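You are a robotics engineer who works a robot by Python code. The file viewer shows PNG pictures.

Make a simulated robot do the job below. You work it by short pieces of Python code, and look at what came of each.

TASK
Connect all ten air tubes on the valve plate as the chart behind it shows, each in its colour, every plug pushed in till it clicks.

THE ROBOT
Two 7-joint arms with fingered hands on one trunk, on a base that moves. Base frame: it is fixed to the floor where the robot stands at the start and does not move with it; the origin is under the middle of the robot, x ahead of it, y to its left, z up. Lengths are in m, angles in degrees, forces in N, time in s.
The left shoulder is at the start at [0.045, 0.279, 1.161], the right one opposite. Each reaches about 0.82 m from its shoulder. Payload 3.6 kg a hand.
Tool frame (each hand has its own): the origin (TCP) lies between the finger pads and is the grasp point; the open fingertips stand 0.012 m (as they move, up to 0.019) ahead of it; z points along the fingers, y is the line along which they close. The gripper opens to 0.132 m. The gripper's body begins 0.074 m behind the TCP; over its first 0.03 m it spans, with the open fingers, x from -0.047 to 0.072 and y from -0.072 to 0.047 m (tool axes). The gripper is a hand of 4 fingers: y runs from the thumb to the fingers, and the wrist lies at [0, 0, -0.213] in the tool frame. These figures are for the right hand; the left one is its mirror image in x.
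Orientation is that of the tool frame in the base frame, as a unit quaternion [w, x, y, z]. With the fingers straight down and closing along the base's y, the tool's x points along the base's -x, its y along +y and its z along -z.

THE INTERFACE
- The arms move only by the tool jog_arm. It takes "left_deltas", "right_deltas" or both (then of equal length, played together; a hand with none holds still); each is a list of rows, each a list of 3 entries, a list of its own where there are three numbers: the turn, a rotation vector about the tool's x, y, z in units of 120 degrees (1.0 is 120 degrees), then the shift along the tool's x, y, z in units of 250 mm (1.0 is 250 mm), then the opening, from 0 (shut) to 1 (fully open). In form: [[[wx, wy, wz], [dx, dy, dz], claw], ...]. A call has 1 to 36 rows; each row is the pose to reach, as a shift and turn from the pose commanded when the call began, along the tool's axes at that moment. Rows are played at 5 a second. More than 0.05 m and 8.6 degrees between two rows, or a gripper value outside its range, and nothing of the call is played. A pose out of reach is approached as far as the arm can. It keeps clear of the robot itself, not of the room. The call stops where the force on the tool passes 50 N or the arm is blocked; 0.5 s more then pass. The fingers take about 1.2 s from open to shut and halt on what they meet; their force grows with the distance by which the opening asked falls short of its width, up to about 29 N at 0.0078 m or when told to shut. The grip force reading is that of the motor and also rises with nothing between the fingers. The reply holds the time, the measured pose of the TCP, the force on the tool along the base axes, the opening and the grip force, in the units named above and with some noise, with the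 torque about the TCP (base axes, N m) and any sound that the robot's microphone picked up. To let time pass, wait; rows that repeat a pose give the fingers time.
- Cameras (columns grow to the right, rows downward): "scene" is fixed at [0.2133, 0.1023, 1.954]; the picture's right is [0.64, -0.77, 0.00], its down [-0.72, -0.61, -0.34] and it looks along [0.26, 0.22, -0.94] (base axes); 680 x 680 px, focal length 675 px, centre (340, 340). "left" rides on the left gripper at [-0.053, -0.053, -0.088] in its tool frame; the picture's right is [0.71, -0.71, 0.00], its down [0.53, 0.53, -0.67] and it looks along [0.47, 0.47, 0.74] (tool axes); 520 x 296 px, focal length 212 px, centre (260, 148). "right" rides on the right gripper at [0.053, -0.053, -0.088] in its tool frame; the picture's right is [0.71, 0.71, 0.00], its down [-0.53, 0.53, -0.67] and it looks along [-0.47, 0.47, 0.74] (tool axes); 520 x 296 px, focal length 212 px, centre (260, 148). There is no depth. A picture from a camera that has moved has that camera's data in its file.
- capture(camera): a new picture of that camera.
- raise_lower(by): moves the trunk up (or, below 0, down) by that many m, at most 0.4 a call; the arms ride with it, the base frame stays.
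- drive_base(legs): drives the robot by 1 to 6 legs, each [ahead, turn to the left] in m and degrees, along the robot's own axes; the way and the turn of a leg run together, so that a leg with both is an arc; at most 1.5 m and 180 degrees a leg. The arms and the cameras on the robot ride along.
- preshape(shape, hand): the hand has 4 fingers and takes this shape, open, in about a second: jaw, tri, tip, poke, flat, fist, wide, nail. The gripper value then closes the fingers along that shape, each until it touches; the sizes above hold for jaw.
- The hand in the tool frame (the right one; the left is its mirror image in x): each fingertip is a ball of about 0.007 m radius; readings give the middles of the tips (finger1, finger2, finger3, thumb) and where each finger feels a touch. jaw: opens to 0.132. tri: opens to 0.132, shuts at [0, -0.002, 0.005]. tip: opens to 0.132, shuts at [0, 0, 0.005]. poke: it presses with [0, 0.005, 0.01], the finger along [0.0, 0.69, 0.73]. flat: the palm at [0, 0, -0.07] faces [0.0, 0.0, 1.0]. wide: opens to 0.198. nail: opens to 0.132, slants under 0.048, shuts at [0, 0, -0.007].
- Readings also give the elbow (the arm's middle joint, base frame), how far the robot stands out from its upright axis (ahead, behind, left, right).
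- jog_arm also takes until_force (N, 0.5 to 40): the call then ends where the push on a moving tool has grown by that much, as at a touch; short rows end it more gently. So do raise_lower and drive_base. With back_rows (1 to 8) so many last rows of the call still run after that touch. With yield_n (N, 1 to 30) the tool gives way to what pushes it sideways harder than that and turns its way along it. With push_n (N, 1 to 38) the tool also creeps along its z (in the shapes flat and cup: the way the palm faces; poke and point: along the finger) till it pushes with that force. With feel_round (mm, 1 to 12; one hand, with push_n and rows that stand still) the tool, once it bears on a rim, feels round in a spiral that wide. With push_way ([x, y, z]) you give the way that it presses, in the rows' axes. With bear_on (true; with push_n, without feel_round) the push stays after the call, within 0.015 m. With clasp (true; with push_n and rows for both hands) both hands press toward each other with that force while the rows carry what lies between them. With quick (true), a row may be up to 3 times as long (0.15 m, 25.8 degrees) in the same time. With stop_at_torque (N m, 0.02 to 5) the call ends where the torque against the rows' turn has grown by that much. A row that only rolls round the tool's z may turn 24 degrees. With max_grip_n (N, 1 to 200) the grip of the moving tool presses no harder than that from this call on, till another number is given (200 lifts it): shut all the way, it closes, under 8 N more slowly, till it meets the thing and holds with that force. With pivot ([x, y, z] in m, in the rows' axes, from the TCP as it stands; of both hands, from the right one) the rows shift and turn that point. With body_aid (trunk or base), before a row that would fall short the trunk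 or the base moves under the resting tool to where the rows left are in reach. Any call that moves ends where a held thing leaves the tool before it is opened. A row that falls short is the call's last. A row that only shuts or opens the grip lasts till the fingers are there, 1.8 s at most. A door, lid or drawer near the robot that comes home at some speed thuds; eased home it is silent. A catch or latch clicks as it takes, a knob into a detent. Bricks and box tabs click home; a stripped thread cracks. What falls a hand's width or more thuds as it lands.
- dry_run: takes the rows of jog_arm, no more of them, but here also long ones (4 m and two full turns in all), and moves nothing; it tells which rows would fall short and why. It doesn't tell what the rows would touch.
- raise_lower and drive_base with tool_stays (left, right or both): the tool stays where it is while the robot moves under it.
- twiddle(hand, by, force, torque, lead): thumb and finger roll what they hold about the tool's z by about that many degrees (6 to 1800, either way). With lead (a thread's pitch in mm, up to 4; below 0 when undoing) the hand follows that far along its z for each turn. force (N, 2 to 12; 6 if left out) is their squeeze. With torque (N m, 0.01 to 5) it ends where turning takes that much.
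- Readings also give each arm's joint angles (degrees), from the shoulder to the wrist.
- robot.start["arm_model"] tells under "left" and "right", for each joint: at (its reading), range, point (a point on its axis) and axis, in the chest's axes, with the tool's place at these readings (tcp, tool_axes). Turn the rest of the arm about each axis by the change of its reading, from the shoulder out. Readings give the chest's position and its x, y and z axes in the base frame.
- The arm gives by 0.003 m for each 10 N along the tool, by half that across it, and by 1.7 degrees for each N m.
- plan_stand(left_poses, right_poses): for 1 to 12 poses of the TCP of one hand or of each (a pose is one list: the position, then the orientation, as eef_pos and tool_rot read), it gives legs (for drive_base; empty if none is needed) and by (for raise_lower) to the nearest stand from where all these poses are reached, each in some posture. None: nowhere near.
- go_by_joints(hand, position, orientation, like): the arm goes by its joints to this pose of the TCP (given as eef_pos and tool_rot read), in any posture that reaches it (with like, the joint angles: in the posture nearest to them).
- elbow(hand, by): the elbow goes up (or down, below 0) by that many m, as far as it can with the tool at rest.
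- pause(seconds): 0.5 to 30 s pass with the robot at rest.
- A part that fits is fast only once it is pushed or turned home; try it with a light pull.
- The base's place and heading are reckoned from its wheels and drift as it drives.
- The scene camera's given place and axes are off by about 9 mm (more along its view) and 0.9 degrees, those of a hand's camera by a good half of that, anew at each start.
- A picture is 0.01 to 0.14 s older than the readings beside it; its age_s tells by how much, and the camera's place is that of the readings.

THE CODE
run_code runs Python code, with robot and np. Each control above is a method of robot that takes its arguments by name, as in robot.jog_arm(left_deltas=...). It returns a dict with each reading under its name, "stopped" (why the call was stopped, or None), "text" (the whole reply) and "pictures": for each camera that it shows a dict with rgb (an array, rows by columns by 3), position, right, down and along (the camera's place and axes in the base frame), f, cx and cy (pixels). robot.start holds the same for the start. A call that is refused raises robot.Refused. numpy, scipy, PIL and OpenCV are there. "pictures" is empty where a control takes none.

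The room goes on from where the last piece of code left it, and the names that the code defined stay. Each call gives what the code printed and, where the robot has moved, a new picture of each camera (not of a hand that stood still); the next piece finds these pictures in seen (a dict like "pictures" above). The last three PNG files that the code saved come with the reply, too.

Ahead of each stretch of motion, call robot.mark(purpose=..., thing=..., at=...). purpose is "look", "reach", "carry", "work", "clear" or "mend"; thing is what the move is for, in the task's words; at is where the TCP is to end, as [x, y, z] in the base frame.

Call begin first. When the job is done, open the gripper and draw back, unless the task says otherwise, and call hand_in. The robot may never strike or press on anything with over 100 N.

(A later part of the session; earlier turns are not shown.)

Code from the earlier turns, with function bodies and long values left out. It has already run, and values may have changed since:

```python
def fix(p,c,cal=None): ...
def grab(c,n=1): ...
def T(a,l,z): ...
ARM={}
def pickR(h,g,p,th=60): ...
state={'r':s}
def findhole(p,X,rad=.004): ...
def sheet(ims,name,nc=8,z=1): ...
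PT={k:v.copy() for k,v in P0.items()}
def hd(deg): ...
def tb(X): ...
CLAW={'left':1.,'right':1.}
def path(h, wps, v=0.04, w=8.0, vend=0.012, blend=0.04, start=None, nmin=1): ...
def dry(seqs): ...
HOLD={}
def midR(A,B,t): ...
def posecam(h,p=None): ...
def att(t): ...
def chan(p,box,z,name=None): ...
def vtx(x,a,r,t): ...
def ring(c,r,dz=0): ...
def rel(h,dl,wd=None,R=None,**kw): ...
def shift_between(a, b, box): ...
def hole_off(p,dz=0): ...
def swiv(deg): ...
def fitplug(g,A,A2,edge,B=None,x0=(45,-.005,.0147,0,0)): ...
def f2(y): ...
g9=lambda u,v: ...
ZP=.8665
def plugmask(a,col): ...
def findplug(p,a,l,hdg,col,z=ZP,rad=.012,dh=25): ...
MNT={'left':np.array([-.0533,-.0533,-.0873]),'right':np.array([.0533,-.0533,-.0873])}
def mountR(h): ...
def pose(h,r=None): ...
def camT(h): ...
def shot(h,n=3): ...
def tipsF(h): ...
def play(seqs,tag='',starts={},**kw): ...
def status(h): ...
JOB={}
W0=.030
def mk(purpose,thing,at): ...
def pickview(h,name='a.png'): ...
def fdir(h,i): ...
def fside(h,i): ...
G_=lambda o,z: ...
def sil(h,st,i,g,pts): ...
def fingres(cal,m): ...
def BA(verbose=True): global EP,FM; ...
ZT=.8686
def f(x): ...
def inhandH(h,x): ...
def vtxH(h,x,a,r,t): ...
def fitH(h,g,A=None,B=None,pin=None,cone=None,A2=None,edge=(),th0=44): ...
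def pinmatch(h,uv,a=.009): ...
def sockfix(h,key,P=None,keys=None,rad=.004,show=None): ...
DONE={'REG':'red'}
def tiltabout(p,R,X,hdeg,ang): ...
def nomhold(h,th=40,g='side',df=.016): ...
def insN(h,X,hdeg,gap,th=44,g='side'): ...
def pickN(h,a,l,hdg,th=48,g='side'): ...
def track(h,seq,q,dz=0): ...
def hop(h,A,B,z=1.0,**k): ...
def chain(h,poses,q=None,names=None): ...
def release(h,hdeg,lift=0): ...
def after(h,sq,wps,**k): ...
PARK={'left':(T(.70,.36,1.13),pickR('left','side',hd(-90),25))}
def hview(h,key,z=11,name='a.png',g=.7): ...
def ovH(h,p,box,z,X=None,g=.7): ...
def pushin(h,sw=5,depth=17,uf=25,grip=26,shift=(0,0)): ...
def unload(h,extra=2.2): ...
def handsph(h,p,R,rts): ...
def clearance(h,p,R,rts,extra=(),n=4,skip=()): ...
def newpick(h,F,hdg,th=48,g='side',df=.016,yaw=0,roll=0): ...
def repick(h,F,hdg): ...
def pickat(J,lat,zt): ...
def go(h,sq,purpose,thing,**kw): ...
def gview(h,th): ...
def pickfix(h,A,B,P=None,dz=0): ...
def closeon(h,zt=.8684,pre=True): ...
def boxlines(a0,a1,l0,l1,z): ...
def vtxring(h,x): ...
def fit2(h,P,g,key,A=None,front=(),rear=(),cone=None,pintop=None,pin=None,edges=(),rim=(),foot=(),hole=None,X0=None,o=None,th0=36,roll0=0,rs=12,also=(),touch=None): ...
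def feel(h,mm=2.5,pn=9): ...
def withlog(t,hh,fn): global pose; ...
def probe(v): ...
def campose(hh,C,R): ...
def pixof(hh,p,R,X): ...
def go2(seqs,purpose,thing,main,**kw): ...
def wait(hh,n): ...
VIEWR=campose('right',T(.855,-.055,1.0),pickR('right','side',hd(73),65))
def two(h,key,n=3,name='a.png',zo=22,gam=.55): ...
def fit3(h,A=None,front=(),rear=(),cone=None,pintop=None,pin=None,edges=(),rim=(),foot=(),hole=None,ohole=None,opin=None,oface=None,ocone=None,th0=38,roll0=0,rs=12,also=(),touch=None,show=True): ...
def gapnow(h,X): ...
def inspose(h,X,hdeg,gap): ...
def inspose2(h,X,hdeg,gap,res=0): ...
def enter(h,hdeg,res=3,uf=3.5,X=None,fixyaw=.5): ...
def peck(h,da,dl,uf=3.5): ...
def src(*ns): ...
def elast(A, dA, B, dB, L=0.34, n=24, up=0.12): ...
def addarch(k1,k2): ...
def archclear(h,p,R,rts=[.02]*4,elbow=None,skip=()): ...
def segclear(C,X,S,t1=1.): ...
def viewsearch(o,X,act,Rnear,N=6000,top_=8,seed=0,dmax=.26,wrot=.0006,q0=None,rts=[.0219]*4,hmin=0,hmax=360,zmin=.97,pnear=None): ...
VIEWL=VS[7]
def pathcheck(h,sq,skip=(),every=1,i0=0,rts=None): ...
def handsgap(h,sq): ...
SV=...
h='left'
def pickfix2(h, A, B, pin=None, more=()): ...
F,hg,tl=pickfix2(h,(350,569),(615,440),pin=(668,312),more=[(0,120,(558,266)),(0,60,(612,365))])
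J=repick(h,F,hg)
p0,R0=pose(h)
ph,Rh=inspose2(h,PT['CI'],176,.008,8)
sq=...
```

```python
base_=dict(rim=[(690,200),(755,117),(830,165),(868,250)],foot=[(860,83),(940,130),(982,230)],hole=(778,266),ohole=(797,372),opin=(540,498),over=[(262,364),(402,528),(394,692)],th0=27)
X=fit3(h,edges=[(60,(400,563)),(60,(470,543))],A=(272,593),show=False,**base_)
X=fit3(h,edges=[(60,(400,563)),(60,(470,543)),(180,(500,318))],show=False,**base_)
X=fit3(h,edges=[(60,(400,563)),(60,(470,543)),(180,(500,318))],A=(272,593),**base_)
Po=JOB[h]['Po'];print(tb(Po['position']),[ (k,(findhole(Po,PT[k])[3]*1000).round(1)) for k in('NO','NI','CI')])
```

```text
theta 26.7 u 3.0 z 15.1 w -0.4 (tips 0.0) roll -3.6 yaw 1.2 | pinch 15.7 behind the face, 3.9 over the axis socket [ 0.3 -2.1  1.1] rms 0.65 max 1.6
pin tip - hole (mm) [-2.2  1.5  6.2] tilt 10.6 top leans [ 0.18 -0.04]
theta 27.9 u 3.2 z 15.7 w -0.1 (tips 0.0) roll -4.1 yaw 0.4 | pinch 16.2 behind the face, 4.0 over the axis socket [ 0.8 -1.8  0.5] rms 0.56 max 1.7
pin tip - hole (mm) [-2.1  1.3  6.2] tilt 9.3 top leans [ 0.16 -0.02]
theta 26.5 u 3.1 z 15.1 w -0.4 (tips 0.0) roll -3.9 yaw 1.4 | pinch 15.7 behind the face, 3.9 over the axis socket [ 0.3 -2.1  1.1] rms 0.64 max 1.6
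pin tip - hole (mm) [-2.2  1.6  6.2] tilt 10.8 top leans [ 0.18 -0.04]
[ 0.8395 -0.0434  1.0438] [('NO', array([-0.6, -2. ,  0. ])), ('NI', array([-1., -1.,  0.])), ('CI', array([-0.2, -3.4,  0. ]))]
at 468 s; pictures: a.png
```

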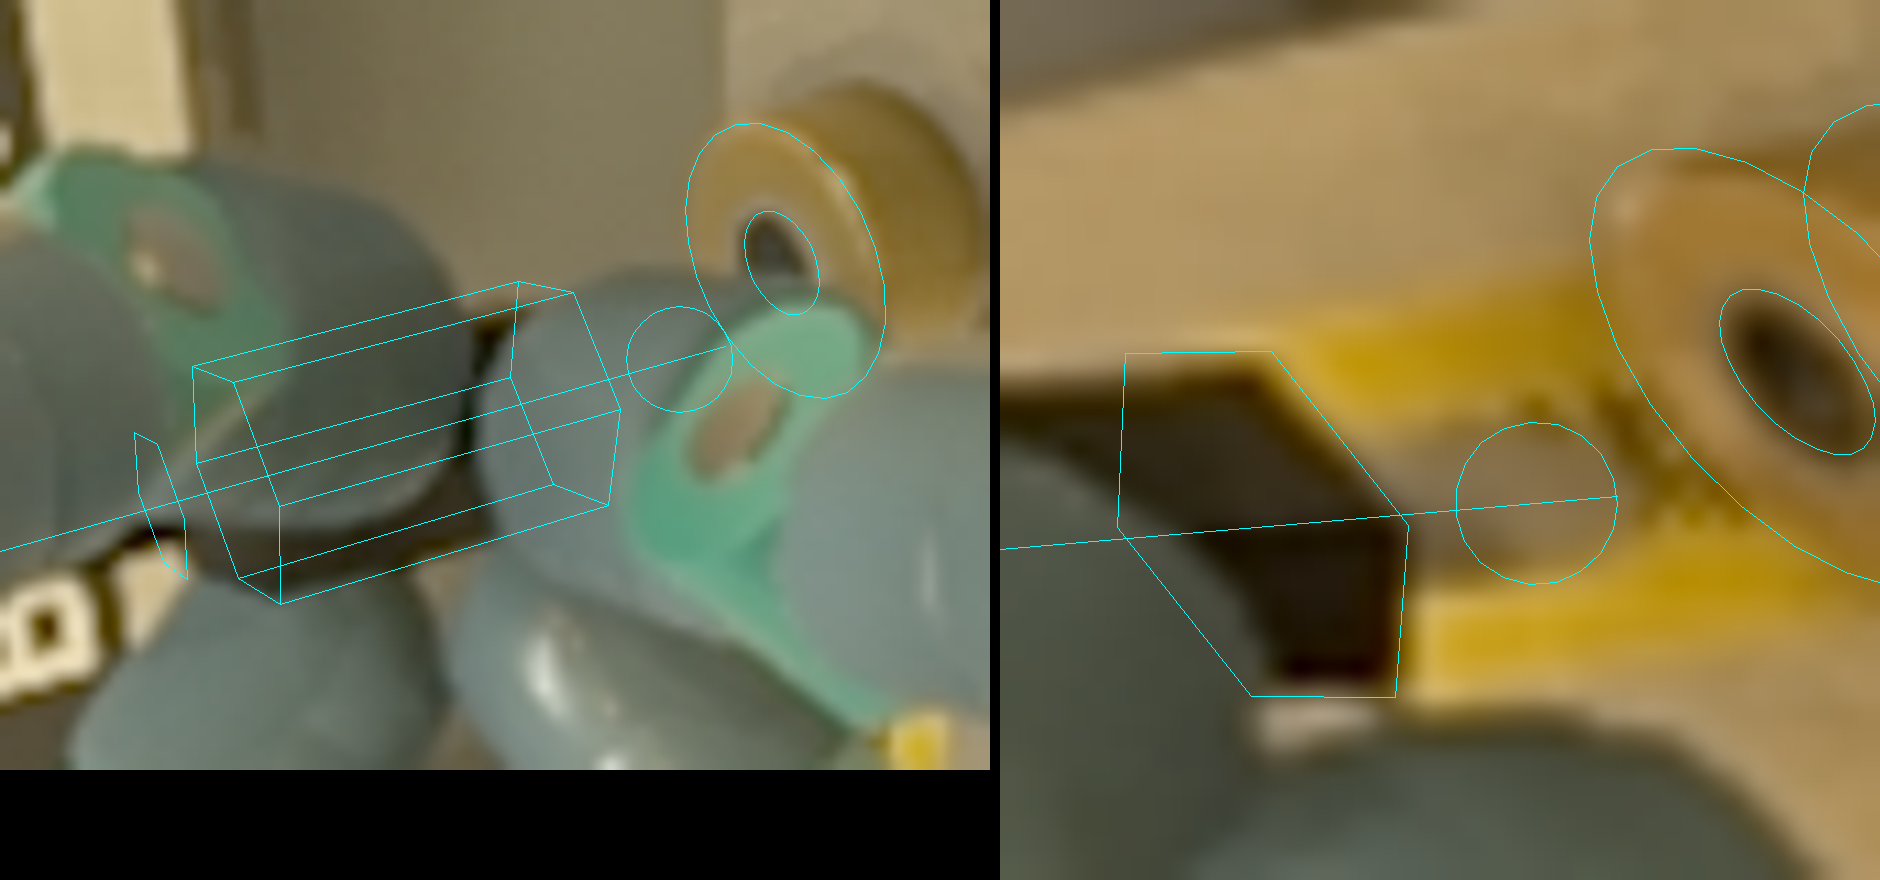

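```python
v=enter(h,176,res=9);two(h,'CI',n=2)
```

```text
>> stopped in row 8 (left hand): the force on the tool changed by as much as was asked; the commanded pose now lies on the row's line, as far along as the tool got
t470.7 left tcp [0.8262 0.1777 0.928 ] F [ 0.2  0.  -0.1] w 0.0162 g 8.7 q [  77   24 -104   77 -162   54  -25] elb [0.55 0.4  1.21] left extent 0.479
   tips [[-12.4, -0.3, 4.6], [-0.1, 13.4, 4.6], [6.3, -0.2, 0.0], [-0.2, -8.1, 2.5]] z [932.4 933.1 924.2 922. ] touch [[-11, 4, 8], [-5, 12, 8], None, None]
pin tip - hole (mm) [ 0.1 -0.4 -4. ] tilt 8.7 top leans [ 0.15 -0.03]
at 472 s; pictures: scene, left, a.png
```

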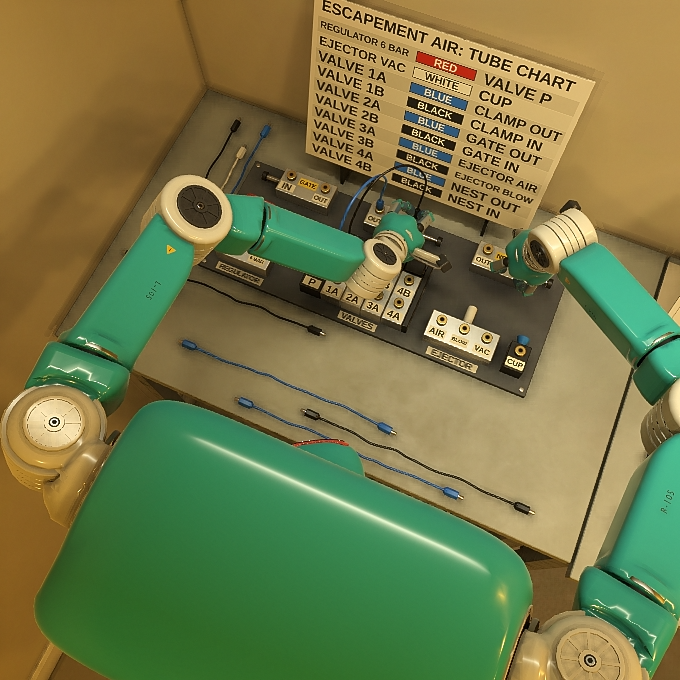

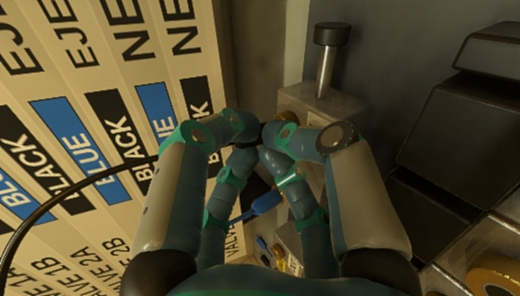

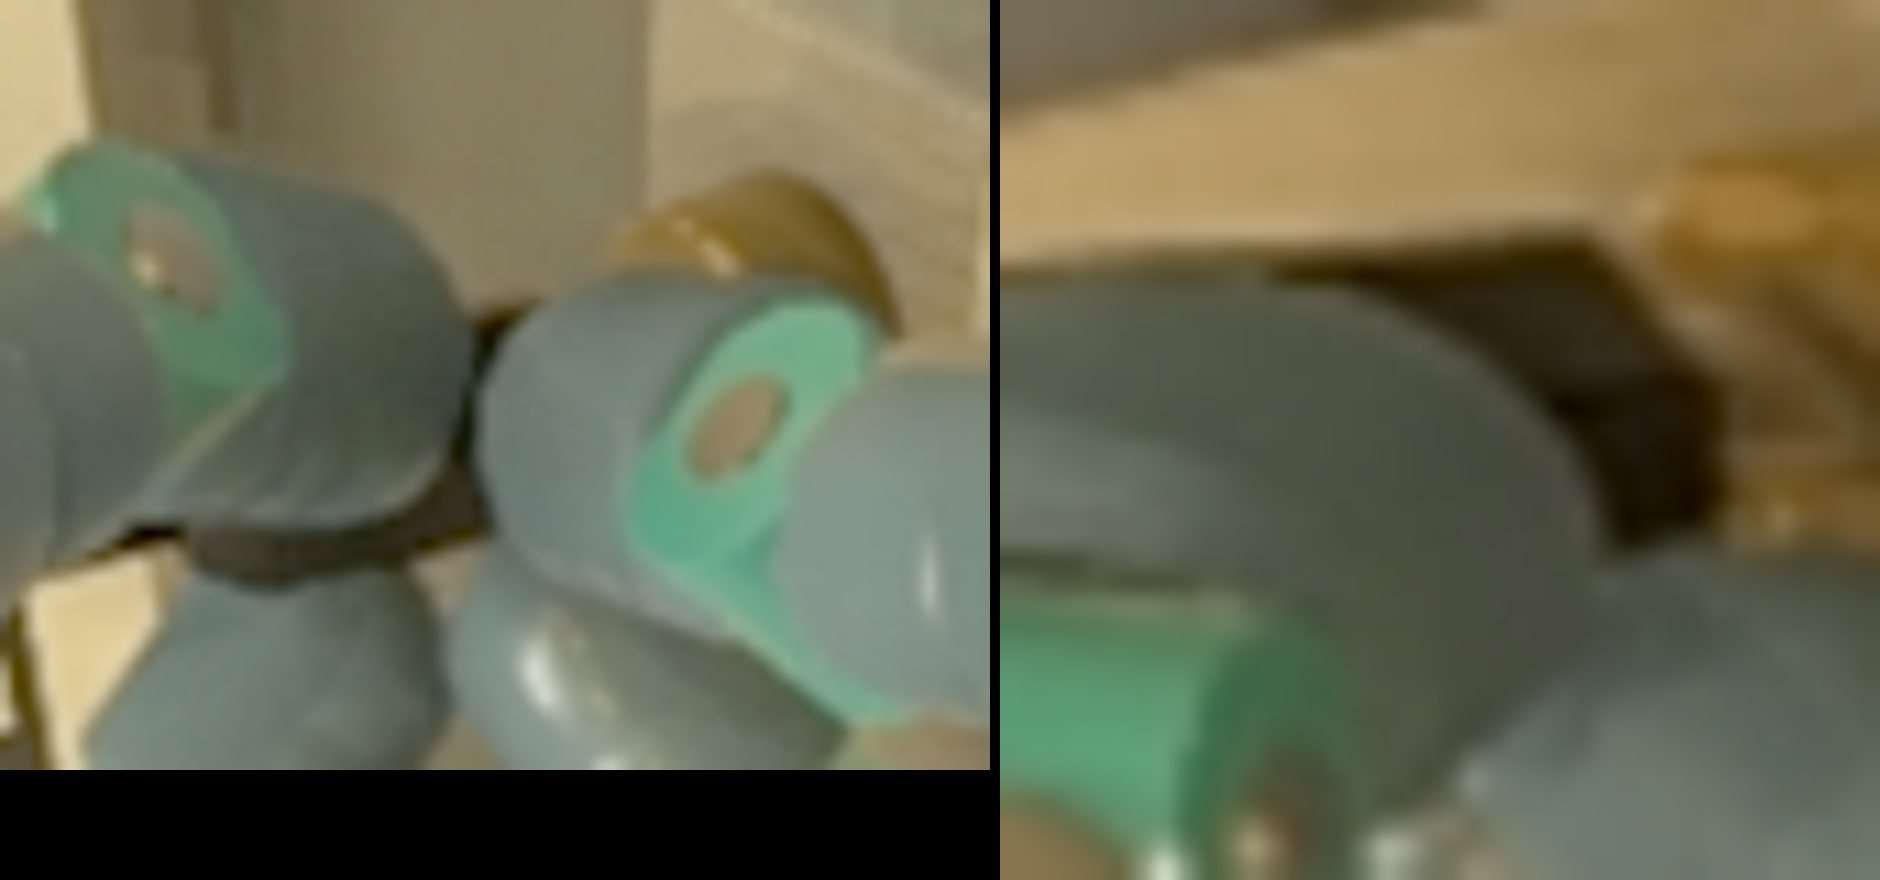

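```python
print(np.degrees(ARM['left']['rng']).round().tolist());r=pushin(h,sw=4,depth=16.5);print(r.get('heard'))
```

```text
[[-66.0, 170.0], [-23.0, 147.0], [-147.0, 147.0], [2.0, 144.0], [-164.0, 164.0], [-115.0, 115.0], [-172.0, 172.0]]
  >> heard snap
t475.9 left tcp [0.8244 0.1776 0.9211] F [ 1.9  0.3 12.9] w 0.0173 g 25.9 q [  78   23 -104   75 -157   52  -28] elb [0.55 0.4  1.22] left extent 0.476
   tips [[-12.4, 0.8, 4.2], [-0.1, 13.4, 4.6], [1.9, -0.6, -2.2], [0.0, -6.9, 1.3]] z [925.9 925.7 921.1 916.5] touch [[-11, 2, 8], [-3, 11, 7], None, None]
pin tip - hole (mm) [ -2.9  -0.4 -11.4] tilt 11.9 top leans [ 0.2  -0.03]
snap
at 476 s; pictures: scene, left
```

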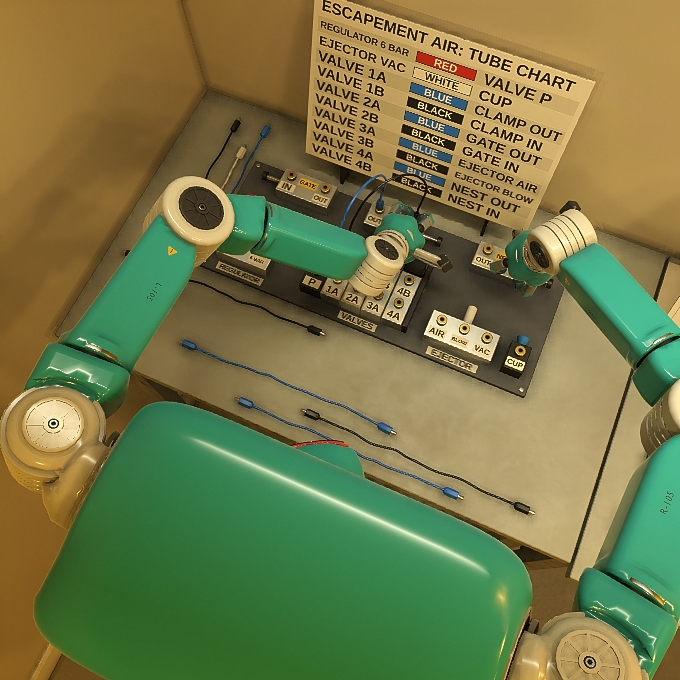

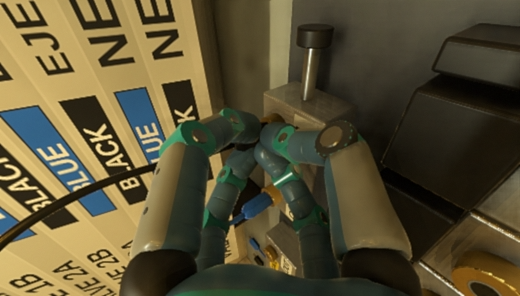

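```python
DONE['CI']='black';r=unload(h);addarch('B1','CI');sc=fix(grab('scene',6),'scene')
F1,h1,v1=findplug(sc,.48,.45,90,'blue');F2,h2,v2=findplug(sc,.48,.085,270,'blue');sheet([v1,v2],'b.png',2)
HOLD['right']=nomhold('right',41)
for hh in(205,215,225,235,245):
    p,R=inspose2('right',PT['A2'],hh,-.011,7);print(hh,clearance('right',p,R,[.013,.013,.004,.006],skip=('A2',),n=3),archclear('right',p,R,[.013,.013,.004,.006]),'cam',tb(p+R@MNT['right']).round(3))
SV=SV.replace("W=p+c0@R.T","if AS and segclear(C,Xp,AS)<.004:continue\n        W=p+c0@R.T").replace("cand=[];","cand=[];AS=[('t',x,.002) for A_ in ARCH.values() for x in np.vstack([A_[:-1]+(A_[1:]-A_[:-1])*t for t in(0,.33,.66)])]+[('p',PT[k]+[0,0,z],.007) for k in DONE for z in(.005,.012,.019)];")
exec(SV,globals())
act=inspose2('right',PT['A2'],222,.008,2);qL=np.array([74,39,-83,51,-78,84,-29.])
VS=viewsearch('left',PT['A2'],act,[pickR('left','side',hd(220),48),PARK['left'][1],VIEWL[1],pickR('left','side',hd(220),25)],N=40000,hmin=30,hmax=140,q0=qL)
```

```text
t479.0 left tcp [0.8242 0.1777 0.9216] F [ 2.2 -0.4 -0.4] w 0.0173 g 26.3 q [  78   23 -104   75 -156   52  -29] elb [0.55 0.4  1.22] left extent 0.477
   tips [[-12.4, 0.8, 4.2], [-0.1, 13.4, 4.6], [1.9, -0.6, -2.2], [0.0, -6.9, 1.3]] z [926.3 926.1 921.7 917.1] touch [[-11, 3, 8], [-3, 12, 8], None, None]
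plug face [0.4804 0.4652 0.8665] heading 89.0 fit 0.89
plug face [0.4794 0.0768 0.8665] heading 265.0 fit 0.9
205 [('valve', 7.8, 'f4.0.0'), ('A1', 9.6, 'f1.0.8'), ('A3', 10.3, 'f3.1.0')] [('A1-CO', 13, 'f1.1.0'), ('REG-P', 45, 'f1.2.0'), ('B1-CI', 50, 'f1.0.8')] cam [0.587 0.262 0.984]
215 [('A3', 6.1, 'f3.1.0'), ('valve', 7.8, 'f4.0.0'), ('A1', 12.1, 'f1.0.8')] [('A1-CO', 16, 'f1.1.0'), ('REG-P', 51, 'f1.2.0'), ('B1-CI', 52, 'f1.0.2')] cam [0.581 0.245 0.984]
225 [('A3', 3.2, 'f3.1.0'), ('valve', 7.8, 'f4.0.0'), ('A1', 14.9, 'f1.0.8')] [('A1-CO', 20, 'f1.1.0'), ('B1-CI', 52, 'f2.0.2'), ('REG-P', 55, 'f1.1.2')] cam [0.579 0.228 0.984]
235 [('A3', 2.6, 'f3.1.0'), ('valve', 7.8, 'f4.0.0'), ('A4', 12.9, 'f3.2.0')] [('A1-CO', 23, 'f1.1.0'), ('B1-CI', 49, 'f2.0.8'), ('REG-P', 59, 'f1.1.0')] cam [0.58  0.21  0.984]
245 [('A3', 2.5, 'f3.0.8'), ('valve', 7.8, 'f4.0.0'), ('A4', 12.0, 'f3.2.0')] [('A1-CO', 26, 'f1.0.8'), ('B1-CI', 46, 'f2.1.0'), ('REG-P', 62, 'f1.1.0')] cam [0.584 0.192 0.984]
0 cost 0.238 az 50 el 34 d 0.248 rot 17 [489.  87.] tcp [0.739 0.396 0.957] z [-0.04 -0.11 -0.99] ('REG', 35.4, 'f3.0.0') ('REG-P', 17, 'palm') [ 72  52 -82  72 -82  72 -34] [0.5  0.55 1.25]
1 cost 0.272 az 49 el 26 d 0.243 rot 19 [403.  69.] tcp [0.727 0.375 0.954] z [-0.33 -0.34 -0.88] ('REG', 23.8, 'f2.0.5') ('REG-P', 16, 'f2.1.0') [ 71  41 -80  44 -62  88 -44] [0.52 0.5  1.22]
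2 cost 0.280 az 63 el 41 d 0.252 rot 82 [456. 113.] tcp [0.806 0.337 0.978] z [ 0.39 -0.89 -0.24] ('GO', 43.3, 'f2.1.0') ('REG-P', 40, 'palm') [  67   48 -109   52 -145  -56   -6] [0.5  0.54 1.21]
3 cost 0.283 az 48 el 27 d 0.243 rot 15 [395.  87.] tcp [0.727 0.368 0.961] z [-0.32 -0.28 -0.9 ] ('REG', 32.6, 'f2.0.5') ('REG-P', 14, 'f2.2.0') [ 72  41 -80  48 -66  87 -33] [0.53 0.5  1.23]
4 cost 0.286 az 48 el 33 d 0.249 rot 25 [409.  60.] tcp [0.741 0.377 0.957] z [-0.13 -0.39 -0.91] ('REG', 36.9, 'f2.1.0') ('REG-P', 24, 'f3.2.5') [ 69  49 -79  59 -63  73 -56] [0.5  0.54 1.23]
5 cost 0.293 az 58 el 18 d 0.230 rot 53 [265.  92.] tcp [0.726 0.317 0.971] z [-0.26 -0.71 -0.66] ('P', 40.6, 'f2.0.0') ('REG-P', 21, 'f2.0.0') [ 65  43 -75  46 -42  81   2] [0.51 0.51 1.2 ]
6 cost 0.296 az 49 el 29 d 0.225 rot 30 [298.  61.] tcp [0.715 0.334 0.96 ] z [-0.26 -0.74 -0.62] ('REG', 21.9, 'f2.2.0') ('REG-P', 13, 'palm') [ 63  44 -76  46 -39  82 -66] [0.5  0.52 1.19]
7 cost 0.304 az 51 el 25 d 0.246 rot 65 [130.  90.] tcp [0.739 0.318 1.031] z [-0.11 -0.99  0.01] ('chart', 43.9, 'cam') ('REG-P', 22, 'palm') [ 58  35 -70  24  -6  98 -55] [0.5  0.49 1.15]
643 candidates {'P': 26, 'REG-P': 338, 'REG': 26, 'knob': 16, 'ik': 44, 'chart': 13, 'A1-CO': 7, 'B1-CI': 1}
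at 481 s; pictures: scene, b.png
```

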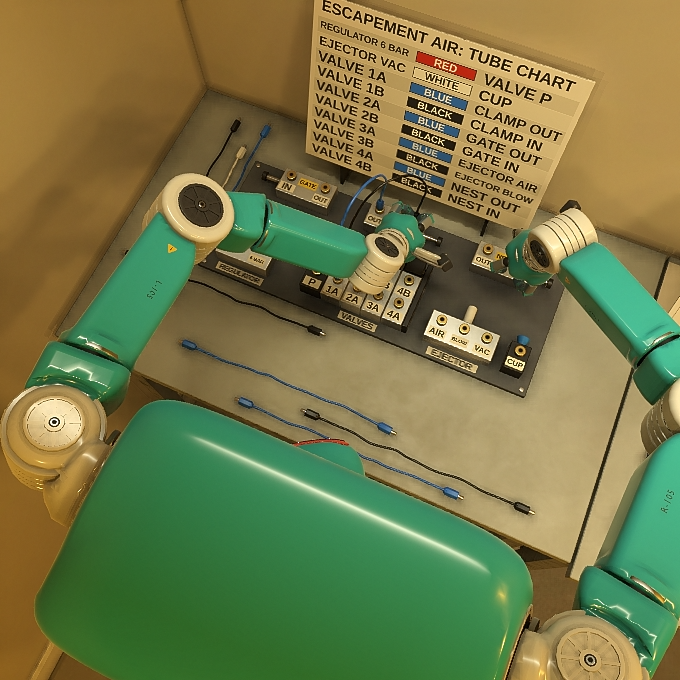

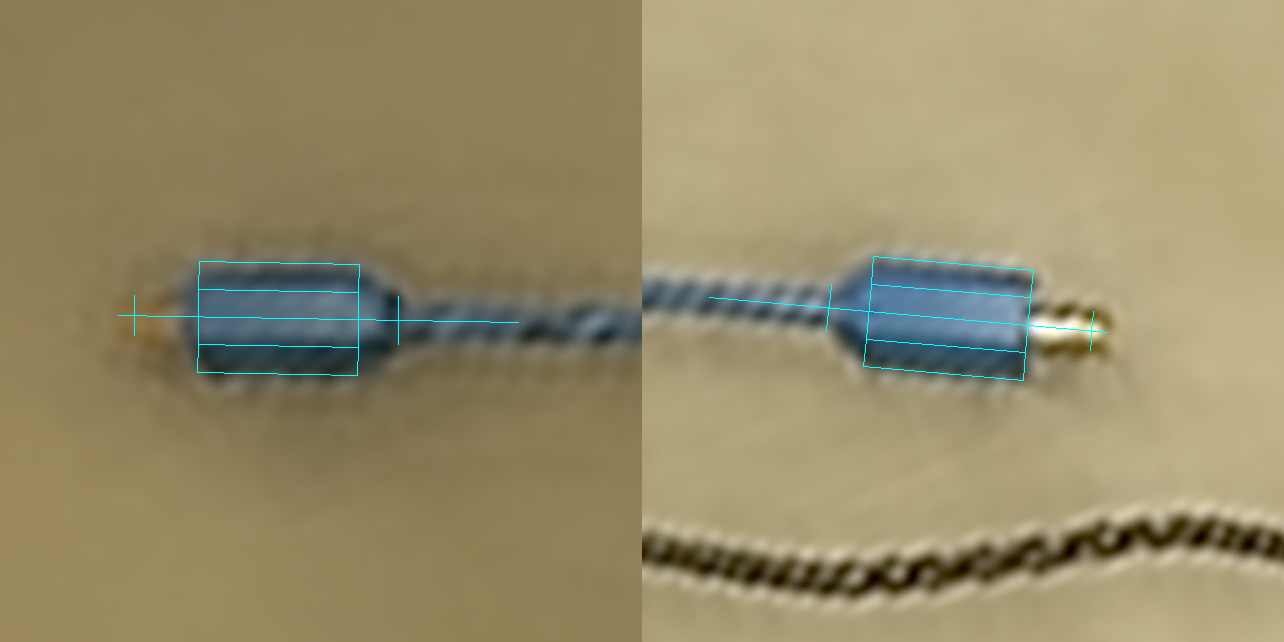

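```python
VIEWL2=VS[0];pL,RL=pose('left');sqL=release('left',176)
sqL=after('left',sqL,[(T(.735,.155,1.035),midR(RL,VIEWL2[1],.1),W0),(T(.70,.17,1.115),midR(RL,VIEWL2[1],.35),W0),(T(.735,.35,1.125),midR(RL,VIEWL2[1],.85),W0),(VIEWL2[0]+T(.012,0,.07),VIEWL2[1],W0),(VIEWL2[0],VIEWL2[1],W0)])
pathcheck('left',sqL,skip=('CI',),i0=2)
JOB['right']={};J=newpick('right',F1+hd(h1)*.001,h1);J['thing']='blue tube plug for VALVE 2A';pR,RR=pose('right');ph=pickat(J,.0155,ZT+.004)
sqR=path('right',[(T(.74,-.02,1.0),midR(RR,J['R'],.2),W0),(T(.56,.08,.99),midR(RR,J['R'],.9),W0),(T(.49,.38,.94),J['R'],W0),(ph+[0,0,.022],J['R'],W0),(ph,J['R'],W0)])
pathcheck('right',sqR);dry({'right':sqR})
```

```text
left 23 rows; err 0.0000 margin 8 elbow l 0.40..0.53 [(8, 'B1-CI', 'f2.0.0', 2), (12.6, 'clamp', 'f3.0.5', 2), (14.2, 'coil', 'f4.1.2', 2), (16, 'REG-P', 'f3.2.0', 19), (19.2, 'valve', 'f4.1.2', 2), (28, 'A1-CO', 'palm', 4)]
right 20 rows; err 0.0803 margin 0 elbow l -0.35..0.01 [(4.9, 'table', 'f1.1.0', 19), (52.7, 'nest', 'f1.0.0', 0), (55.1, 'NI', 'f1.0.0', 0), (66.5, 'chart', 'f4.2.0', 0), (71.6, 'VAC', 'f2.0.0', 3), (72.1, 'BLOW', 'f1.0.0', 4)]
right hand would fall short: row 16, 17, 18, 19, 20 (row 16: the arm would meet the robot's body; short by 0.018 m and 0.0 degrees; the last pose is in reach with the trunk moved by -0.45 m; with body_aid the robot looks for a place from which the rows are in reach)
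right fingertips at the last pose, as now bent (base frame): [[0.342, 0.572, 0.873], [0.312, 0.564, 0.873], [0.307, 0.584, 0.895], [0.336, 0.592, 0.896]]
at 484 s; pictures: scene
```

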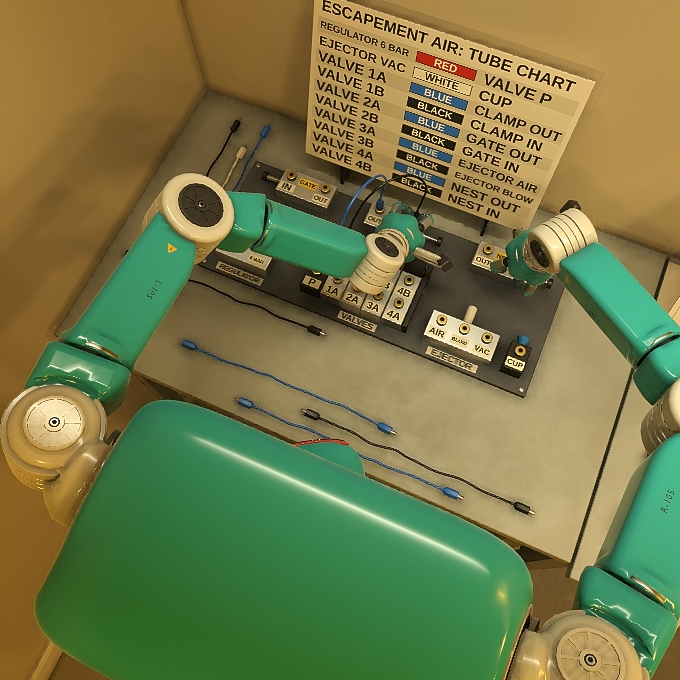

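```python
qL=np.array(state['r']['left_joint angles']);pL,RL=pose('left');A0=(T(.70,.17,1.10),RL)
def seg(h,A,wps):
    old=CLAW[h];o=path(h,[(p,R,0) for p,R in wps],start=A);return o
for th in(48,40):
  for g in('side','side2'):
    J=newpick('left',F1,h1,th,g);ph=pickat(J,.0155,ZT)
    for via in(0,1):
        Rm=midR(RL,J['R'],.5) if via==0 else pickR('left',g,hd(160),20)
        sq=seg('left',A0,[(T(.58,.33,1.08),Rm),(ph+[0,0,.05],J['R']),(ph,J['R'])]);Q,E,EL,M=track('left',sq,qL)
        print(th,g,via,'pick err %.3f/%.3f margin %d end %d'%(E.max(),E[-1],M.min(),M[-1].min()),Q[-1].round(),EL[-1].round(2),len(sq))
        if E[-1]<.002:
            for hh in(150,180,200):
                B=insN('left',PT['A2'],hh,0,41,g);s2=seg('left',(ph,J['R']),[(ph+[0,0,.04],J['R']),(T(.56,.32,.99),midR(J['R'],B[1],.5)),(B[0]+[0,0,.03],B[1]),B]);Q2,E2,EL2,M2=track('left',s2,Q[-1])
                print('     A2 h',hh,'err %.3f/%.3f margin %d end %d'%(E2.max(),E2[-1],M2.min(),M2[-1].min()),Q2[-1].round(),EL2[-1].round(2),'elb l max',EL2[:,1].max().round(2),len(s2))
for nm,a,l in(('bl3L',.427,.33),('bk2L',.453,.22)):
    J=newpick('right',T(a,l,ZP),90);ph=pickat(J,.0155,ZT);s2=path('right',[(T(.74,-.02,1.0),midR(RR,J['R'],.2),W0),(T(.56,.08,.99),midR(RR,J['R'],.9),W0),(ph+[0,0,.03],J['R'],W0),(ph,J['R'],W0)]);print(nm);dry({'right':s2})
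```

```text
48 side 0 pick err 0.000/0.000 margin 10 end 17 [  73.   42. -119.  118. -116.   98. -122.] [0.52 0.51 1.22] 19
     A2 h 150 err 0.024/0.020 margin 0 end 0 [  45.   51.  -74.  117. -164.   50.  -68.] [0.44 0.57 1.14] elb l max 0.57 18
     A2 h 180 err 0.000/0.000 margin 1 end 1 [  81.   33. -114.  114. -162.   77.   -8.] [0.54 0.45 1.25] elb l max 0.51 20
     A2 h 200 err 0.000/0.000 margin 15 end 17 [  83.   23. -111.  106. -146.   89.    3.] [0.55 0.39 1.24] elb l max 0.51 21
48 side 1 pick err 0.000/0.000 margin 13 end 15 [  72.   42. -118.  118. -117.   99. -123.] [0.52 0.51 1.22] 22
     A2 h 150 err 0.024/0.020 margin 0 end 0 [  45.   51.  -74.  117. -164.   50.  -68.] [0.44 0.57 1.14] elb l max 0.57 18
     A2 h 180 err 0.000/0.000 margin 1 end 1 [  81.   33. -113.  114. -163.   78.   -8.] [0.54 0.45 1.25] elb l max 0.51 20
     A2 h 200 err 0.000/0.000 margin 15 end 17 [  83.   23. -110.  106. -146.   89.    3.] [0.55 0.39 1.24] elb l max 0.51 21
48 side2 0 pick err 0.000/0.000 margin 7 end 20 [  76.   40. -123.  118. -114.   95.   59.] [0.53 0.49 1.23] 15
     A2 h 150 err 0.024/0.020 margin 0 end 0 [  46.   51.  -75.  117. -164.   50.  112.] [0.44 0.57 1.14] elb l max 0.57 18
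     A2 h 180 err 0.000/0.000 margin 0 end 0 [  80.   34. -112.  114. -163.   78.  170.] [0.54 0.45 1.24] elb l max 0.5 20
     A2 h 200 err 0.001/0.000 margin 0 end 0 [  72.   26.  -99.  106. -155.   95.  172.] [0.54 0.42 1.19] elb l max 0.5 21
48 side2 1 pick err 0.000/0.000 margin 13 end 15 [  72.   42. -117.  118. -117.   99.   57.] [0.52 0.51 1.22] 33
     A2 h 150 err 0.024/0.020 margin 0 end 0 [  45.   51.  -74.  117. -164.   50.  112.] [0.44 0.57 1.14] elb l max 0.57 18
     A2 h 180 err 0.000/0.000 margin 0 end 0 [  78.   34. -110.  114. -164.   79.  168.] [0.54 0.46 1.23] elb l max 0.51 20
     A2 h 200 err 0.000/0.000 margin 0 end 0 [  72.   26.  -99.  106. -155.   95.  172.] [0.54 0.42 1.19] elb l max 0.51 21
40 side 0 pick err 0.000/0.000 margin 8 end 21 [  73.   48. -117.  122. -120.   92. -125.] [0.51 0.54 1.23] 19
     A2 h 150 err 0.023/0.019 margin 0 end 0 [  45.   51.  -74.  117. -164.   50.  -69.] [0.44 0.58 1.14] elb l max 0.58 17
     A2 h 180 err 0.000/0.000 margin 0 end 0 [  79.   34. -110.  114. -164.   78.  -11.] [0.54 0.46 1.24] elb l max 0.54 19
     A2 h 200 err 0.000/0.000 margin 11 end 16 [  81.   24. -108.  106. -148.   90.    1.] [0.55 0.4  1.23] elb l max 0.54 21
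40 side 1 pick err 0.000/0.000 margin 14 end 20 [  71.   49. -115.  123. -121.   94. -126.] [0.5  0.54 1.23] 22
     A2 h 150 err 0.023/0.019 margin 0 end 0 [  45.   51.  -74.  117. -164.   50.  -69.] [0.44 0.58 1.14] elb l max 0.58 17
     A2 h 180 err 0.000/0.000 margin 0 end 0 [  77.   35. -109.  115. -164.   79.  -12.] [0.54 0.46 1.23] elb l max 0.54 19
     A2 h 200 err 0.000/0.000 margin 11 end 15 [  80.   24. -107.  106. -149.   91.   -0.] [0.55 0.4  1.23] elb l max 0.54 21
40 side2 0 pick err 0.000/0.000 margin 6 end 21 [  74.   48. -119.  122. -119.   91.   56.] [0.51 0.53 1.24] 15
     A2 h 150 err 0.023/0.020 margin 0 end 0 [  45.   51.  -74.  117. -164.   50.  111.] [0.44 0.57 1.14] elb l max 0.57 17
     A2 h 180 err 0.000/0.000 margin 0 end 0 [  77.   35. -109.  114. -164.   79.  168.] [0.54 0.46 1.23] elb l max 0.53 19
     A2 h 200 err 0.000/0.000 margin 0 end 0 [  72.   26.  -99.  106. -155.   95.  172.] [0.54 0.42 1.19] elb l max 0.53 21
40 side2 1 pick err 0.000/0.000 margin 14 end 20 [  71.   49. -114.  123. -121.   95.   53.] [0.5  0.54 1.23] 33
     A2 h 150 err 0.023/0.019 margin 0 end 0 [  45.   51.  -74.  117. -164.   50.  111.] [0.44 0.57 1.14] elb l max 0.57 17
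     A2 h 180 err 0.002/0.002 margin 0 end 0 [  76.   35. -108.  115. -164.   79.  166.] [0.54 0.46 1.23] elb l max 0.55 19
     A2 h 200 err 0.000/0.000 margin 0 end 0 [  72.   26.  -99.  106. -155.   95.  172.] [0.54 0.42 1.19] elb l max 0.55 21
bl3L
every row is in reach
right fingertips at the last pose, as now bent (base frame): [[0.332, 0.427, 0.868], [0.302, 0.418, 0.868], [0.297, 0.437, 0.891], [0.326, 0.447, 0.891]]
bk2L
every row is in reach
right fingertips at the last pose, as now bent (base frame): [[0.389, 0.329, 0.868], [0.359, 0.32, 0.868], [0.354, 0.34, 0.891], [0.383, 0.349, 0.891]]
at 486 s; pictures: scene
```

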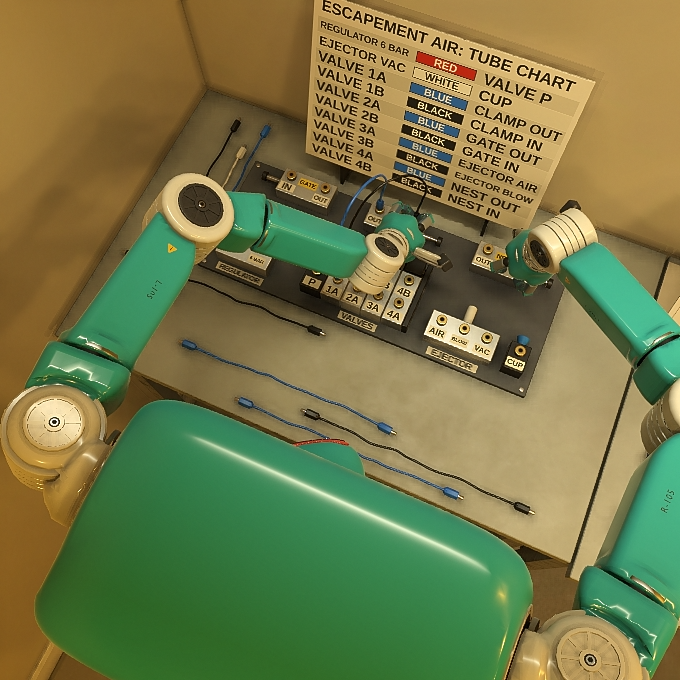

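```python
HL=HOLD['left'];HOLD['left']=nomhold('left',41)
for hh in(195,200,205,210):
    p,R=inspose2('left',PT['A2'],hh,-.011,7);print(hh,clearance('left',p,R,[.013,.013,.004,.006],skip=('A2',),n=3),archclear('left',p,R,[.013,.013,.004,.006]),'cam',tb(p+R@MNT['left']).round(3))
act=inspose2('left',PT['A2'],200,.008,2);HOLD['left']=HL
VS=viewsearch('right',PT['A2'],act,[pose('right')[1],VIEWR[1],pickR('right','side',hd(90),48)],N=30000,hmin=285,hmax=350,dmax=.25,zmin=.96,pnear=pose('right')[0])
J=newpick('left',F1+hd(h1)*.001,h1);J['thing']='blue tube plug for VALVE 2A';ph=pickat(J,.0155,ZT+.004);pL,RL=pose('left');Rm=pickR('left','side',hd(160),15)
sqL=after('left',release('left',176),[(T(.735,.155,1.025),midR(RL,Rm,.2),W0),(T(.63,.19,1.045),midR(RL,Rm,.7),W0),(T(.54,.33,1.02),midR(Rm,J['R'],.35),W0),(ph+T(0,.0,.05),J['R'],W0),(ph,J['R'],W0)])
pathcheck('left',sqL,skip=('CI',),i0=2);dry({'left':sqL})
```

```text
195 [('A1', 7.3, 'f2.1.0'), ('valve', 7.8, 'f4.0.0'), ('A3', 13.8, 'f4.0.8')] [('A1-CO', 9, 'f2.1.5'), ('REG-P', 40, 'f2.2.0'), ('B1-CI', 46, 'f2.1.0')] cam [0.634 0.132 0.984]
200 [('valve', 7.8, 'f4.0.0'), ('A1', 8.4, 'f2.1.0'), ('A3', 11.6, 'f4.0.8')] [('A1-CO', 11, 'f2.1.2'), ('REG-P', 43, 'f2.2.0'), ('B1-CI', 48, 'f2.1.0')] cam [0.642 0.129 0.984]
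205 [('valve', 7.8, 'f4.0.0'), ('A3', 9.3, 'f4.1.0'), ('A1', 9.6, 'f2.0.8')] [('A1-CO', 13, 'f2.1.0'), ('REG-P', 45, 'f2.2.0'), ('B1-CI', 50, 'f2.0.8')] cam [0.65  0.126 0.984]
210 [('A3', 7.0, 'f4.1.0'), ('valve', 7.8, 'f4.0.0'), ('A1', 10.8, 'f2.0.8')] [('A1-CO', 15, 'f2.1.0'), ('REG-P', 48, 'f2.2.0'), ('B1-CI', 51, 'f2.0.5')] cam [0.659 0.123 0.984]
0 cost 0.216 az 313 el 34 d 0.231 rot 36 [31. 99.] tcp [0.72  0.069 0.968] z [-0.21 -0.06 -0.98] ('chart', 53.0, 'cam') ('B1-CI', 83, 'cam') [ 83   3 -77  30 -88  91 -10] [ 0.54 -0.09  1.23]
1 cost 0.220 az 319 el 26 d 0.216 rot 41 [442.  65.] tcp [0.756 0.182 1.033] z [-0.12  0.98 -0.16] ('chart', 36.8, 'cam') ('B1-CI', 18, 'f4.1.0') [ 70   4 -64  17 -22  70 -24] [ 0.53 -0.12  1.17]
2 cost 0.226 az 321 el 44 d 0.216 rot 35 [489. 109.] tcp [0.712 0.197 1.063] z [-0.18  0.98 -0.05] ('chart', 62.7, 'cam') ('B1-CI', 38, 'f4.0.8') [ 63  13 -62  45 -23  59 -49] [ 0.52 -0.18  1.14]
3 cost 0.228 az 308 el 36 d 0.211 rot 34 [451.  40.] tcp [0.729 0.187 1.048] z [ 0.05  0.96 -0.27] ('chart', 79.5, 'cam') ('B1-CI', 34, 'f4.1.0') [ 62  22 -63  66 -44  35   2] [ 0.52 -0.23  1.15]
4 cost 0.229 az 332 el 49 d 0.209 rot 65 [50. 75.] tcp [0.774 0.121 0.957] z [ 0.16  0.24 -0.96] ('coil', 38.1, 'f3.0.0') ('B1-CI', 24, 'cam') [ 79  11 -77  49 -97  63 -45] [ 0.55 -0.14  1.22]
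5 cost 0.229 az 316 el 26 d 0.216 rot 43 [420.  48.] tcp [0.757 0.181 1.028] z [-0.09  0.95 -0.29] ('chart', 45.3, 'cam') ('B1-CI', 21, 'f4.1.2') [ 69  11 -65  34 -32  59  -5] [ 0.53 -0.16  1.17]
6 cost 0.230 az 314 el 32 d 0.227 rot 35 [465. 115.] tcp [0.743 0.171 1.05 ] z [-0.02  1.    0.03] ('chart', 48.9, 'cam') ('B1-CI', 39, 'f4.0.0') [ 59  15 -60  46 -18  54 -46] [ 0.51 -0.19  1.13]
7 cost 0.231 az 316 el 29 d 0.235 rot 32 [469. 154.] tcp [0.77  0.177 1.047] z [ 0.14  0.99 -0.  ] ('chart', 37.6, 'cam') ('B1-CI', 19, 'f4.0.0') [ 58  15 -58  48 -20  43 -42] [ 0.51 -0.19  1.12]
415 candidates {'B1-CI': 32, 'chart': 20, 'A1-CO': 11, 'ik': 6}
left 26 rows; err 0.0000 margin 8 elbow l 0.40..0.51 [(4.9, 'table', 'f1.1.0', 25), (8, 'B1-CI', 'f2.0.0', 2), (12.6, 'clamp', 'f3.0.5', 2), (14.2, 'coil', 'f4.1.2', 2), (19.2, 'valve', 'f4.1.2', 2), (28, 'A1-CO', 'palm', 4)]
every row is in reach
left fingertips at the last pose, as now bent (base frame): [[0.317, 0.571, 0.879], [0.334, 0.576, 0.878], [0.326, 0.576, 0.89], [0.318, 0.579, 0.891]]
at 488 s; pictures: scene
```

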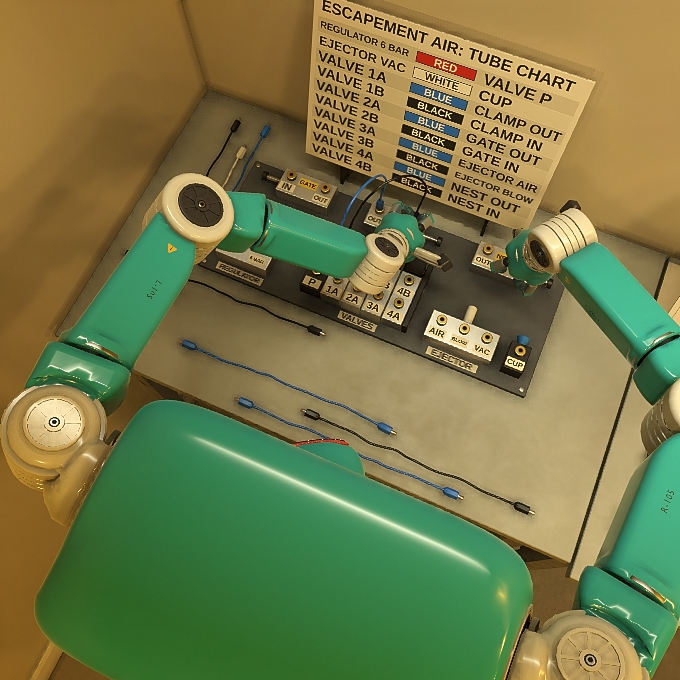

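```python
VIEWR3=VS[0];h='left';J=newpick(h,F2,h2+1,44);J['thing']='blue tube plug for VALVE 2A';ph=pickat(J,.0155,ZT+.004);pL,RL=pose(h)
sqL=after(h,release(h,176),[(T(.73,.155,1.02),midR(RL,J['R'],.15),W0),(T(.60,.11,1.02),midR(RL,J['R'],.55),W0),(T(.50,.085,.96),midR(RL,J['R'],.93),W0),(ph+[0,0,.025],J['R'],W0),(ph,J['R'],W0)])
pathcheck(h,sqL,skip=('CI',),i0=2)
pR,RR=pose('right');sqR=wait('right',12)+path('right',[(T(.77,.02,.972),midR(RR,VIEWR3[1],.5),W0),(VIEWR3[0],VIEWR3[1],W0)]);pathcheck('right',sqR)
r=go2({'left':sqL,'right':sqR},'reach',J['thing'],'left',max_grip_n=7)
if r:pickview(h)
```

```text
left 24 rows; err 0.0000 margin 8 elbow l 0.40..0.50 [(5.4, 'table', 'f1.0.0', 23), (8, 'B1-CI', 'f2.0.0', 2), (12.6, 'clamp', 'f3.0.5', 2), (14.2, 'coil', 'f4.1.2', 2), (19.2, 'valve', 'f4.1.2', 2), (28, 'A1-CO', 'palm', 4)]
right 19 rows; err 0.0000 margin 23 elbow l -0.24..-0.09 [(19.8, 'chart', 'cam', 13), (34.6, 'NI', 'f1.0.0', 0), (35.8, 'nest', 'f2.0.0', 0), (52.5, 'NO', 'f4.0.0', 12), (55.0, 'AIR', 'f3.0.0', 18), (59.0, 'BLOW', 'f2.0.0', 18)]
left rows 24 err 0.0 margins [ 70.  46.  39.  23.   9.  54. 114.] elbow l 0.399 0.497
right rows 24 err 0.0 margins [ 87.  26.  70.  28.  59.  24. 151.] elbow l -0.245 -0.089
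hands apart 0.058
t495.3 left tcp [0.4794 0.0888 0.8865] F [ 0.6  0.6 -1.1] w 0.0288 g 0.1 q [  40   37  -75  115 -122   43   30] elb [0.44 0.52 1.08] left extent 0.578
   tips [[-21.7, 0.0, 6.8], [0.5, 21.2, 5.2], [20.6, 0.3, 5.7], [0.1, -22.7, 5.6]] z [870.9 872.6 892.4 893.7] touch []
at 495 s; pictures: scene, right, left, a.png
```

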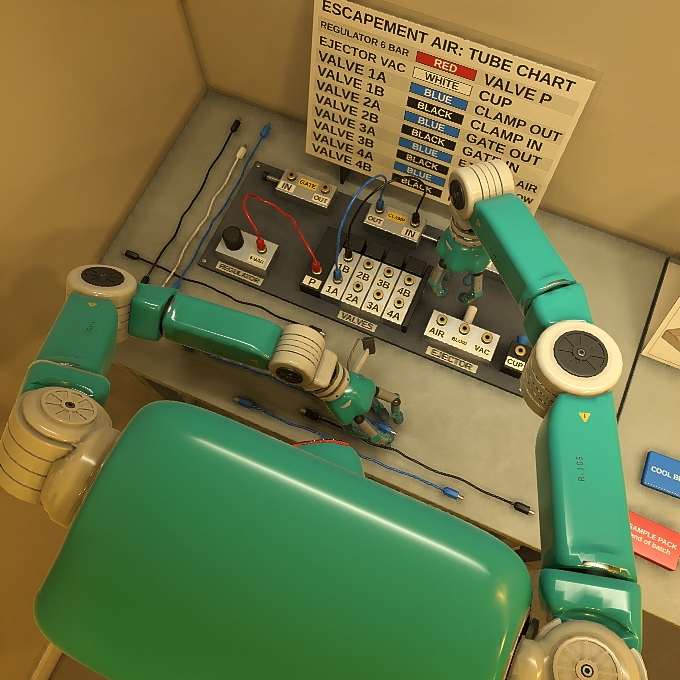

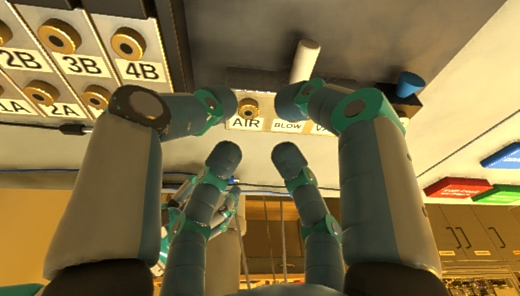

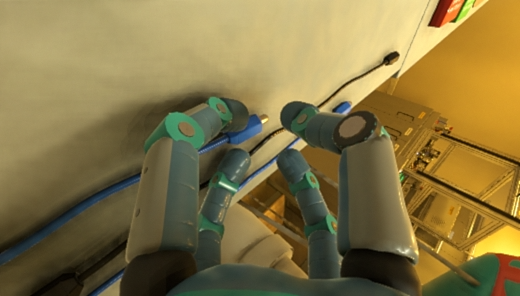

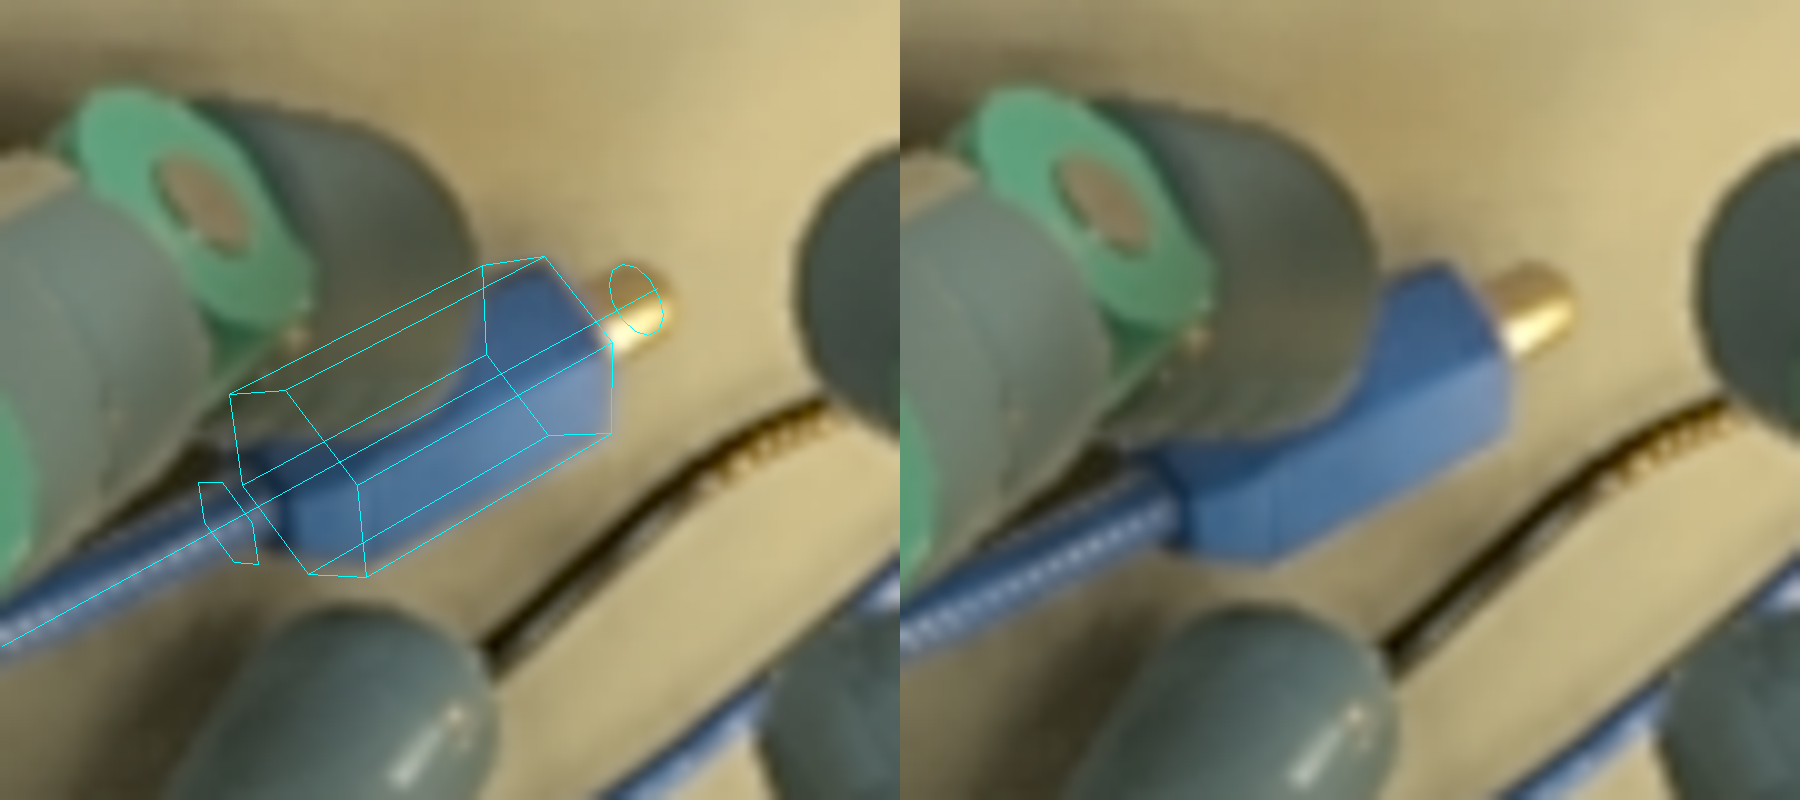

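```python
F,hg=pickfix(h,(375,568),(610,436));J=repick(h,F,hg)
mk('reach',J['thing'],pickat(J,.0106,.8684));r=closeon(h,.8684);status(h);gview(h,44)
```

```text
axial 0.2 far 0.3 yaw -1.9 [-0.2  0.   0.2  0.  -0. ]
t497.6 left tcp [0.48   0.0894 0.8811] F [-0.3  0.1  4.3] w 0.0006 g 6.8 q [  41   36  -76  113 -120   42   26] elb [0.44 0.52 1.09] left extent 0.575
   tips [[-15.9, -0.4, 4.8], [-0.1, 9.2, 6.5], [7.1, 0.9, 6.2], [-0.6, -4.4, 5.3]] z [870.  871.9 879.7 879.2] touch [[-13, 4, 8], [-3, 7, 10], None, None]
at 498 s; pictures: scene, left, a.png
```

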